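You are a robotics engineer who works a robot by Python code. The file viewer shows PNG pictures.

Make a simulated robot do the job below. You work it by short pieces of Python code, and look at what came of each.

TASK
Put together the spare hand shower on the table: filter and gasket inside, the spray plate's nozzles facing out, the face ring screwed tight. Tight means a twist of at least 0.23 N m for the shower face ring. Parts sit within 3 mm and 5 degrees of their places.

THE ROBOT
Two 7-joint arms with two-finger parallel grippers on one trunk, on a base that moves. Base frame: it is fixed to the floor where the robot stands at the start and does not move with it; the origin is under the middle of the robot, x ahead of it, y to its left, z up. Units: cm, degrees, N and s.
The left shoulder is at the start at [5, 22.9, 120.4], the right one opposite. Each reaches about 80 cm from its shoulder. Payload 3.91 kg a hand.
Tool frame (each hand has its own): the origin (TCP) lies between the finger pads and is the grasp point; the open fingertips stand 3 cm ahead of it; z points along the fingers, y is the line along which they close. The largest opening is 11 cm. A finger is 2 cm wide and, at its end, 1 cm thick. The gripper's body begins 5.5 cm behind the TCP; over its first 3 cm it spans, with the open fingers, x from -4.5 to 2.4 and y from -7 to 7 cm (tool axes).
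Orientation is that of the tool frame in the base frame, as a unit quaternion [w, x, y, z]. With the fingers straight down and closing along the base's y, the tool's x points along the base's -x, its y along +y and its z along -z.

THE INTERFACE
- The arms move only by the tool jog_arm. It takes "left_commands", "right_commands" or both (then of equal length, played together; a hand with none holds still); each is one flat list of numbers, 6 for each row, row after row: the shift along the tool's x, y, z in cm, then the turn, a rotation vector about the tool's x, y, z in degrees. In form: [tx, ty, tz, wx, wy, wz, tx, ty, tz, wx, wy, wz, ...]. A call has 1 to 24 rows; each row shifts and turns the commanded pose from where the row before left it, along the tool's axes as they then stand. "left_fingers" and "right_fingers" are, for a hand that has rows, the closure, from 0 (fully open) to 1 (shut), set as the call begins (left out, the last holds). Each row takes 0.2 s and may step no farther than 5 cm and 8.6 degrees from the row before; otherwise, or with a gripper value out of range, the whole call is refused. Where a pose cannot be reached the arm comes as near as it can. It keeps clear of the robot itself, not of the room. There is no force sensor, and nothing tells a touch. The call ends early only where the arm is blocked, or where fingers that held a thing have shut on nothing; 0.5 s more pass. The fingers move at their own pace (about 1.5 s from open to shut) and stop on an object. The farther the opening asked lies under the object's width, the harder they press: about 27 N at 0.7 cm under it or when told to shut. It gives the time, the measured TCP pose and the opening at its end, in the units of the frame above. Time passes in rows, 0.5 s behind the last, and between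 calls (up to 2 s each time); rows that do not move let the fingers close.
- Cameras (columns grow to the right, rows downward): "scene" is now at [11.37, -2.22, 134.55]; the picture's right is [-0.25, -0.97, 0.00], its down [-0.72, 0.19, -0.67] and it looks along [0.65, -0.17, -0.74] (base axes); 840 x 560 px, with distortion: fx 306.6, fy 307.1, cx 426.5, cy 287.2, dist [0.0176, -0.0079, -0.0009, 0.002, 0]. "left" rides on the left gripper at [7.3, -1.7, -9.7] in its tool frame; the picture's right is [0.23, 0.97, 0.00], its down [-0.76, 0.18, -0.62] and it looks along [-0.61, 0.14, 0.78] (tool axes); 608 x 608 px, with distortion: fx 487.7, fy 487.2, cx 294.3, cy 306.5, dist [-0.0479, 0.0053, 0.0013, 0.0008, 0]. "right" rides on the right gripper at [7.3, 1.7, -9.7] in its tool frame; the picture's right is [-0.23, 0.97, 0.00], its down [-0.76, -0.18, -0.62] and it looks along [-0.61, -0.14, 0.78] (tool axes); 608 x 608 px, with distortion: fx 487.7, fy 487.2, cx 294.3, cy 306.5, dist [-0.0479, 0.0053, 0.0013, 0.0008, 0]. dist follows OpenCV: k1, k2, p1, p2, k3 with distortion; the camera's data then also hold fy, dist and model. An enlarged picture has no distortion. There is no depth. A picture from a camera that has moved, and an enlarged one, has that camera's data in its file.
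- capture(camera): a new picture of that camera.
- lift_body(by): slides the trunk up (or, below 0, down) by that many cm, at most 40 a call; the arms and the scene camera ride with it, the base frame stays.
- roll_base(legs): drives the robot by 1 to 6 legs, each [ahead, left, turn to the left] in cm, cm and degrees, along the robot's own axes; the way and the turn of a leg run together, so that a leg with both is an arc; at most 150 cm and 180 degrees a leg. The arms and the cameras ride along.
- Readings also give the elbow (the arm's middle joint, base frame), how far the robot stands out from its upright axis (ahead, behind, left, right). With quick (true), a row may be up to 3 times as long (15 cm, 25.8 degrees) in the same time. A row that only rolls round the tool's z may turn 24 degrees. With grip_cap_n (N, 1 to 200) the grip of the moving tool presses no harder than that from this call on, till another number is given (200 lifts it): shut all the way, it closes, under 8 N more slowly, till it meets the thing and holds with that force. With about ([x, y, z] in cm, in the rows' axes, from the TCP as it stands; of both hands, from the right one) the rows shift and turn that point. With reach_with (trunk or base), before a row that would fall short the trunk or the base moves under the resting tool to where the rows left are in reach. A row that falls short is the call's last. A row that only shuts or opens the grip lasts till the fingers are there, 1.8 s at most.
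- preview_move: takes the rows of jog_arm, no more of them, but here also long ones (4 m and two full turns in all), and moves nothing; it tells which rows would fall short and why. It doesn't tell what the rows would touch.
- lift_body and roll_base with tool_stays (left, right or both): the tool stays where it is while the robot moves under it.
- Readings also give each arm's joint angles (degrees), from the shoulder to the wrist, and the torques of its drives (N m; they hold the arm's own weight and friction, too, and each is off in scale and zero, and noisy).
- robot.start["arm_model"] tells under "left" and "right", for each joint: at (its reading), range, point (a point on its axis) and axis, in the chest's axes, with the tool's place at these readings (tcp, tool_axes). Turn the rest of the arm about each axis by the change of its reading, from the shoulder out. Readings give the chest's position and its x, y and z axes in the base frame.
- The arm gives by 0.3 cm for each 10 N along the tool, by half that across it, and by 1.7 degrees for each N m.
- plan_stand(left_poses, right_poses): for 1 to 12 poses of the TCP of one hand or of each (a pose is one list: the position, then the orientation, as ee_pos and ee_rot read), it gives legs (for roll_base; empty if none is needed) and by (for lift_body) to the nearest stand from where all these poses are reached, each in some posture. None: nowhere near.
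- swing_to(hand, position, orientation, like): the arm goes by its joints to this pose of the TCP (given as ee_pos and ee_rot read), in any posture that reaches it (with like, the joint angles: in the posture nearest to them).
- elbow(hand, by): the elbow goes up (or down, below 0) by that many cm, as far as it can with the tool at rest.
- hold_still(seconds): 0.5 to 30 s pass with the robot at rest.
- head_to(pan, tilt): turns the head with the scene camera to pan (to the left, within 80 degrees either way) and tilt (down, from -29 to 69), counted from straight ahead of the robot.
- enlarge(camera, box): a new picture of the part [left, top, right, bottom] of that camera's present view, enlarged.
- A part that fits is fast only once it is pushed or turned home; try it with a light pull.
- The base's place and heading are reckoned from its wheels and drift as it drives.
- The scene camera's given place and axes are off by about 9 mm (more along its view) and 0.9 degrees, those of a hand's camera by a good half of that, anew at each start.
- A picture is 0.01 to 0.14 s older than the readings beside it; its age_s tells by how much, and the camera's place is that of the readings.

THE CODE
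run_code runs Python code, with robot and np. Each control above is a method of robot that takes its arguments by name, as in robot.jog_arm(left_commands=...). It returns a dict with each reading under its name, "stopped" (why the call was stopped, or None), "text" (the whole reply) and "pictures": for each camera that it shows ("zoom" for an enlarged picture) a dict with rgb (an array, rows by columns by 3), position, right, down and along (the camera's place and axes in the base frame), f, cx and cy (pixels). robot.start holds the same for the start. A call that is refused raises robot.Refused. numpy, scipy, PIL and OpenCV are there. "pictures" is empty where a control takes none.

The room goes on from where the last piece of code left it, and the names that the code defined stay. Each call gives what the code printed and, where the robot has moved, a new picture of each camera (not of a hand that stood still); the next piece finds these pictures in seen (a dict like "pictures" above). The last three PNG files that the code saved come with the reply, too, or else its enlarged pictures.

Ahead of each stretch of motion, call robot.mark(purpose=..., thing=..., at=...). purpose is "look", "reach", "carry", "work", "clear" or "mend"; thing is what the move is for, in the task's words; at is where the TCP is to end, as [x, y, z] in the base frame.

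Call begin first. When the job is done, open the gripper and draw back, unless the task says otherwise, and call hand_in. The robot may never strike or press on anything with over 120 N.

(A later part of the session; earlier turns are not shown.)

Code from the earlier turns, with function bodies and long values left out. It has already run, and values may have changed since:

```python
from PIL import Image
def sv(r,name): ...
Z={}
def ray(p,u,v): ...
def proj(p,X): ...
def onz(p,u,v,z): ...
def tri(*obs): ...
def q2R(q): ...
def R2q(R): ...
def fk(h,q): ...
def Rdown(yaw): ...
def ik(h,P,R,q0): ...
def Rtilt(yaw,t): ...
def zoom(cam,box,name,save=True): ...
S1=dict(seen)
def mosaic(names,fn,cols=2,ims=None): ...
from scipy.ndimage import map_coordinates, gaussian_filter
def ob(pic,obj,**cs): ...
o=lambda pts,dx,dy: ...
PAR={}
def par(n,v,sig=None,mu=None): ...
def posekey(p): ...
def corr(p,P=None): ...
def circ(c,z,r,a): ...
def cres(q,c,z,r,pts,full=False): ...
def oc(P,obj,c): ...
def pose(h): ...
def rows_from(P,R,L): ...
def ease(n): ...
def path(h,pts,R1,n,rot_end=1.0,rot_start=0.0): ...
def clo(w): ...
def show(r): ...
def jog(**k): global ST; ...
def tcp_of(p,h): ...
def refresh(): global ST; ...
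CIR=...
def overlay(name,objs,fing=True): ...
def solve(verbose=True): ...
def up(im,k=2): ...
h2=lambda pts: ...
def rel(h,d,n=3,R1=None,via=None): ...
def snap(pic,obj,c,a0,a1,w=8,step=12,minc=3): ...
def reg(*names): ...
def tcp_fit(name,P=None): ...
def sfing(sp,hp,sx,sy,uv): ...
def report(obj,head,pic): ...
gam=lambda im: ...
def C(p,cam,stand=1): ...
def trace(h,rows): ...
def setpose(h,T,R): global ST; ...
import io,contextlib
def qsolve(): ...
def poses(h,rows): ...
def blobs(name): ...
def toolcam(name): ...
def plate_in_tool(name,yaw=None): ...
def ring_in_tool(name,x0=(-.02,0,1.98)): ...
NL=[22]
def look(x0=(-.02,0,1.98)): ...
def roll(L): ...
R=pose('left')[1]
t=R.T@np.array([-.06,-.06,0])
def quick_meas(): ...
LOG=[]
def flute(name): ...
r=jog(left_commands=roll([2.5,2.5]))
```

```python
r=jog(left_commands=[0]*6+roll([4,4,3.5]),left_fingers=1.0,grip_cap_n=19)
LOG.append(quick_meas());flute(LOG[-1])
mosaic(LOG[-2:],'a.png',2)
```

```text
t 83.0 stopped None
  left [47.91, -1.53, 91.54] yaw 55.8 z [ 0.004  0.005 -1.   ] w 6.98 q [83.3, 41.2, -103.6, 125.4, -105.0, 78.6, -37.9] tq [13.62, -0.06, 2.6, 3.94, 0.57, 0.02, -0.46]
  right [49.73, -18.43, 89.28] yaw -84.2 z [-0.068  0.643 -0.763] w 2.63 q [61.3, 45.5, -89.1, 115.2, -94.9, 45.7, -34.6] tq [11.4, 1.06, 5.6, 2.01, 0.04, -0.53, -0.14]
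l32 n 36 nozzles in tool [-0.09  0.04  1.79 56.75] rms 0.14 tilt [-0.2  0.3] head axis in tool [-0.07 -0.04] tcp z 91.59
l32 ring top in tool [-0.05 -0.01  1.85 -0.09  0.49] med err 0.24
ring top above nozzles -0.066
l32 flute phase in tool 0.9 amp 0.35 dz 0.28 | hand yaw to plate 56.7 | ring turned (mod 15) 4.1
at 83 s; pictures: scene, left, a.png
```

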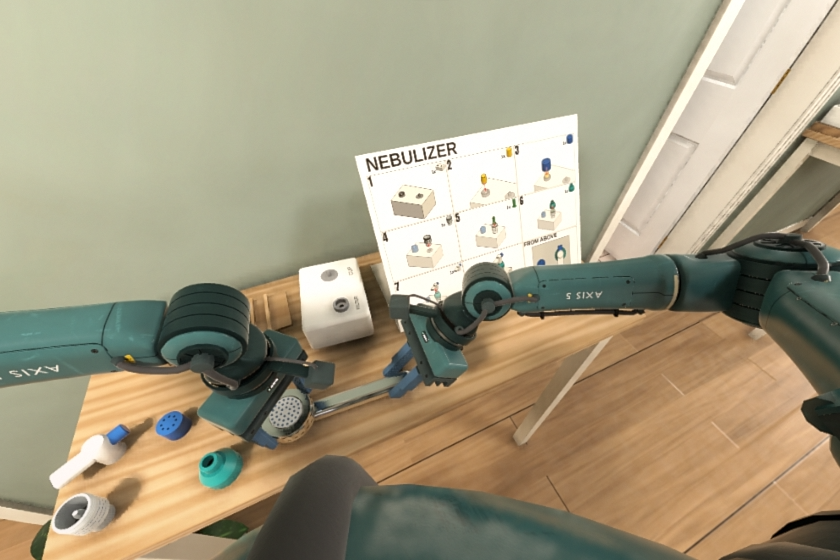

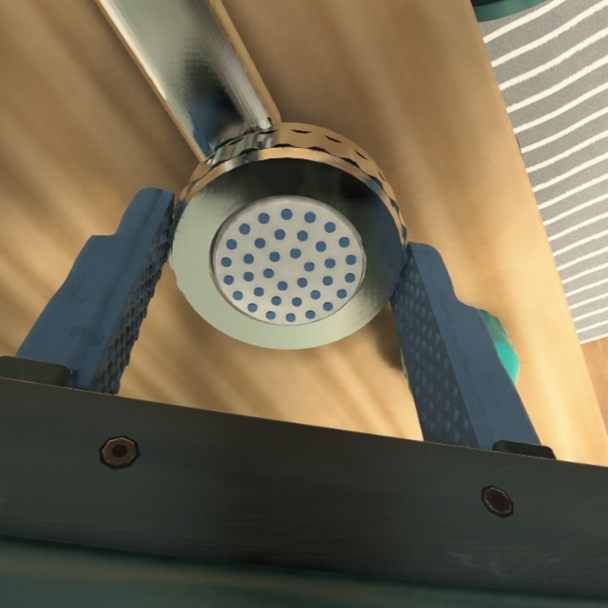

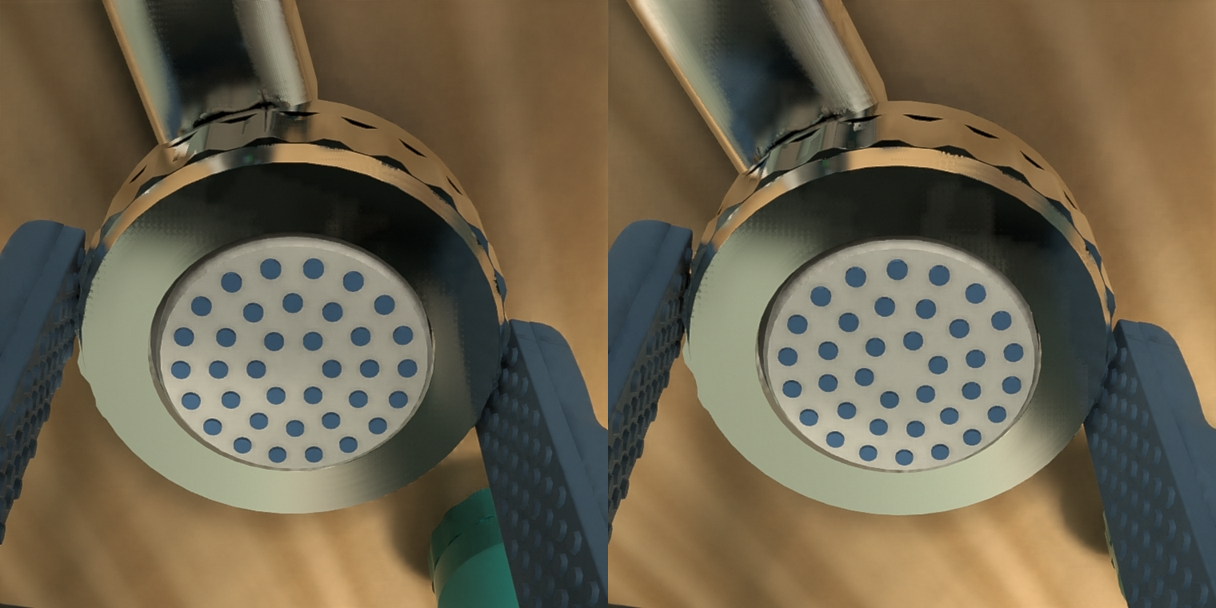

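```python
PLf,RLf=pose('left');PR,RR=pose('right')
robot.mark(purpose='clear',thing='hand shower',at=[float(x) for x in PLf+[0,7,13]])
rl=[0.]*12+path('left',[PLf+[0,0,7],PLf+[0,7,13]],None,8)
rr=[0.]*18+path('right',[PR+[0,-3,6],PR+[0,-7,12]],None,7)
r=jog(left_commands=rl,right_commands=rr,left_fingers=clo(9.5),right_fingers=clo(6.0))
```

```text
t 85.8 stopped None
  left [47.83, 5.56, 104.71] yaw 55.0 z [ 0.004  0.002 -1.   ] w 9.45 q [98.6, 57.7, -92.2, 131.8, -83.4, 90.7, -50.9] tq [13.17, -1.43, 3.29, -0.73, 0.05, -0.05, 0.1]
  right [49.71, -25.33, 101.37] yaw -84.1 z [-0.066  0.642 -0.764] w 5.96 q [71.2, 61.0, -77.8, 125.0, -75.6, 58.6, -39.5] tq [9.17, 1.44, 5.49, 1.26, 0.35, -0.57, -0.02]
at 86 s; pictures: scene, right, left
```

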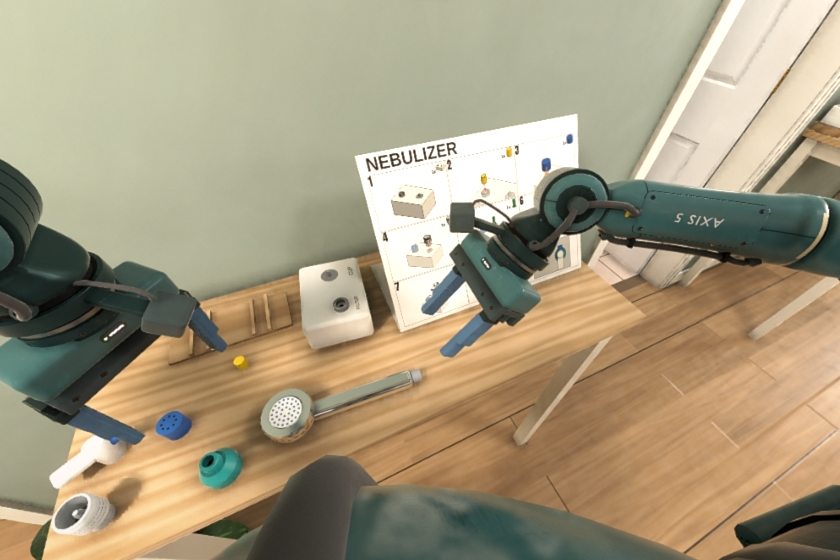

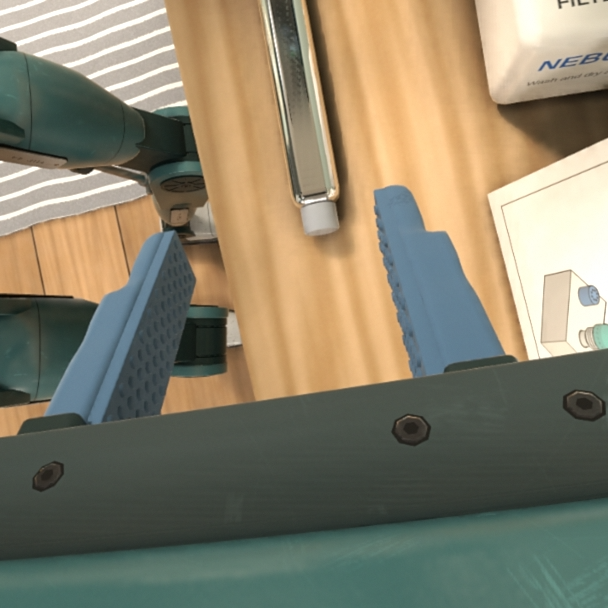

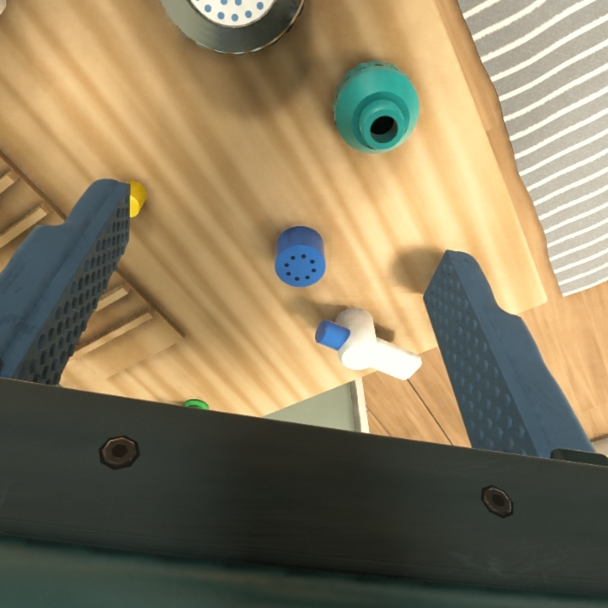

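```python
zoom('scene',[245,386,338,448],'sF',0);reg('sF')
par('o_ringF',[*PAR['o_head3'],PAR['c_fl'][0]+.1-PAR['c_rb'][0]],[1,1,1]);CIR['ringF']=['ri','ro']
Image.fromarray(up(Z['sF']['rgb'])).save('a.png');Image.fromarray(overlay('sF',['ringF','plateS3'],False)).save('b.png')
mosaic(None,'c.png',1,[S1['scene']['rgb'],seen['scene']['rgb']])
```

```text
at 86 s; pictures: a.png, b.png, c.png
```

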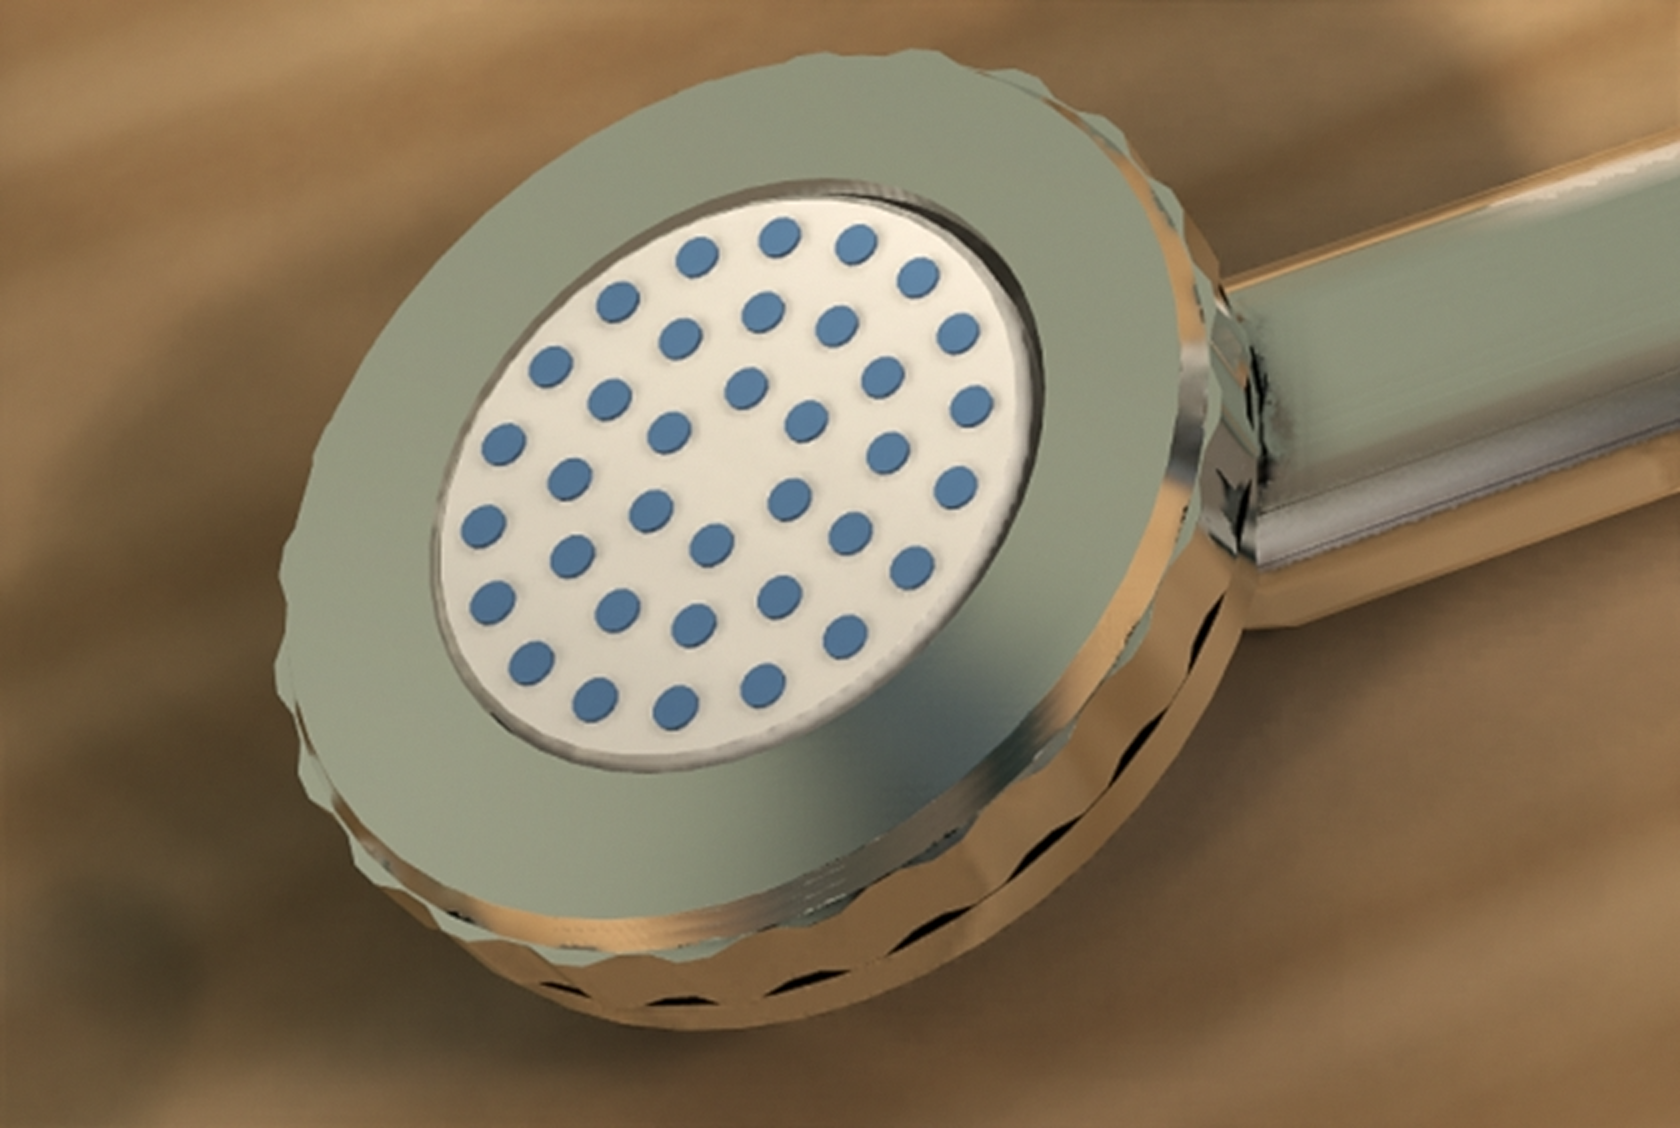

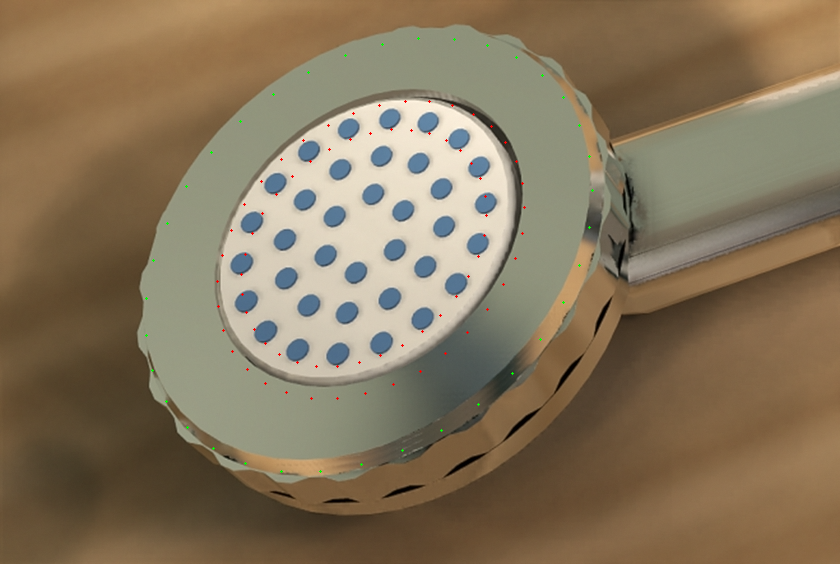

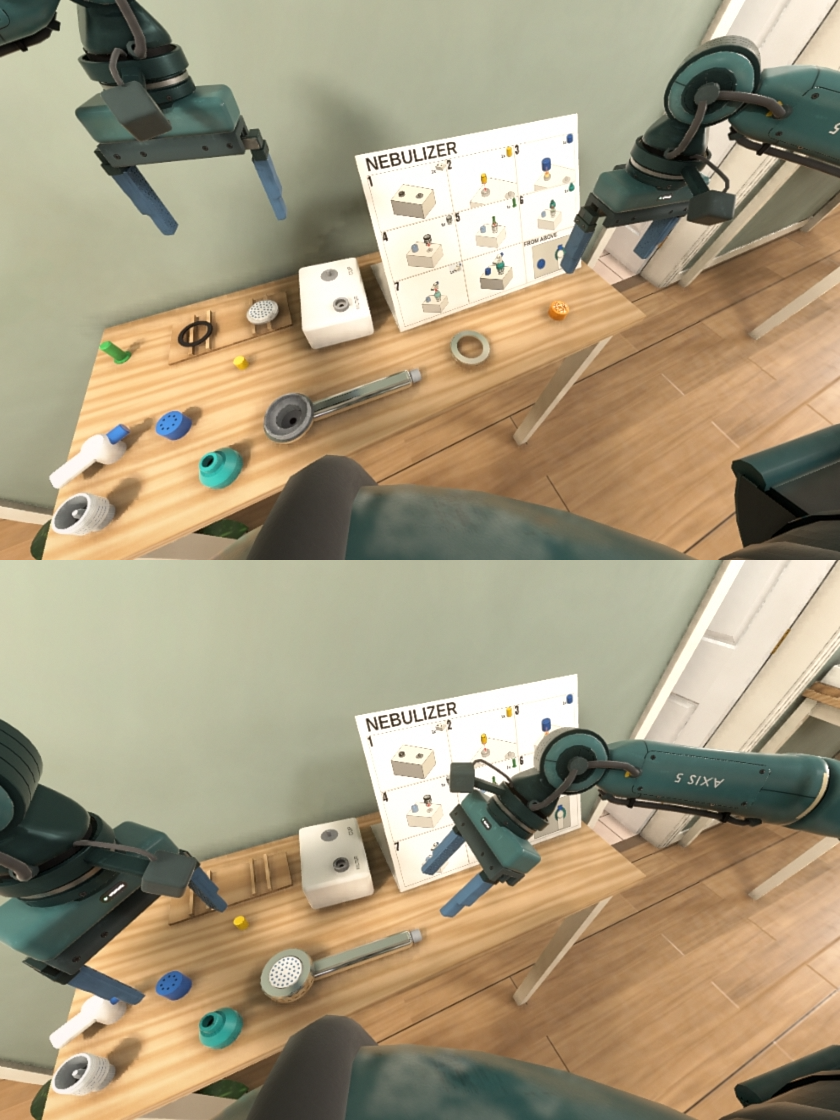

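Request:
hand_in()

```text
Handed in.
```

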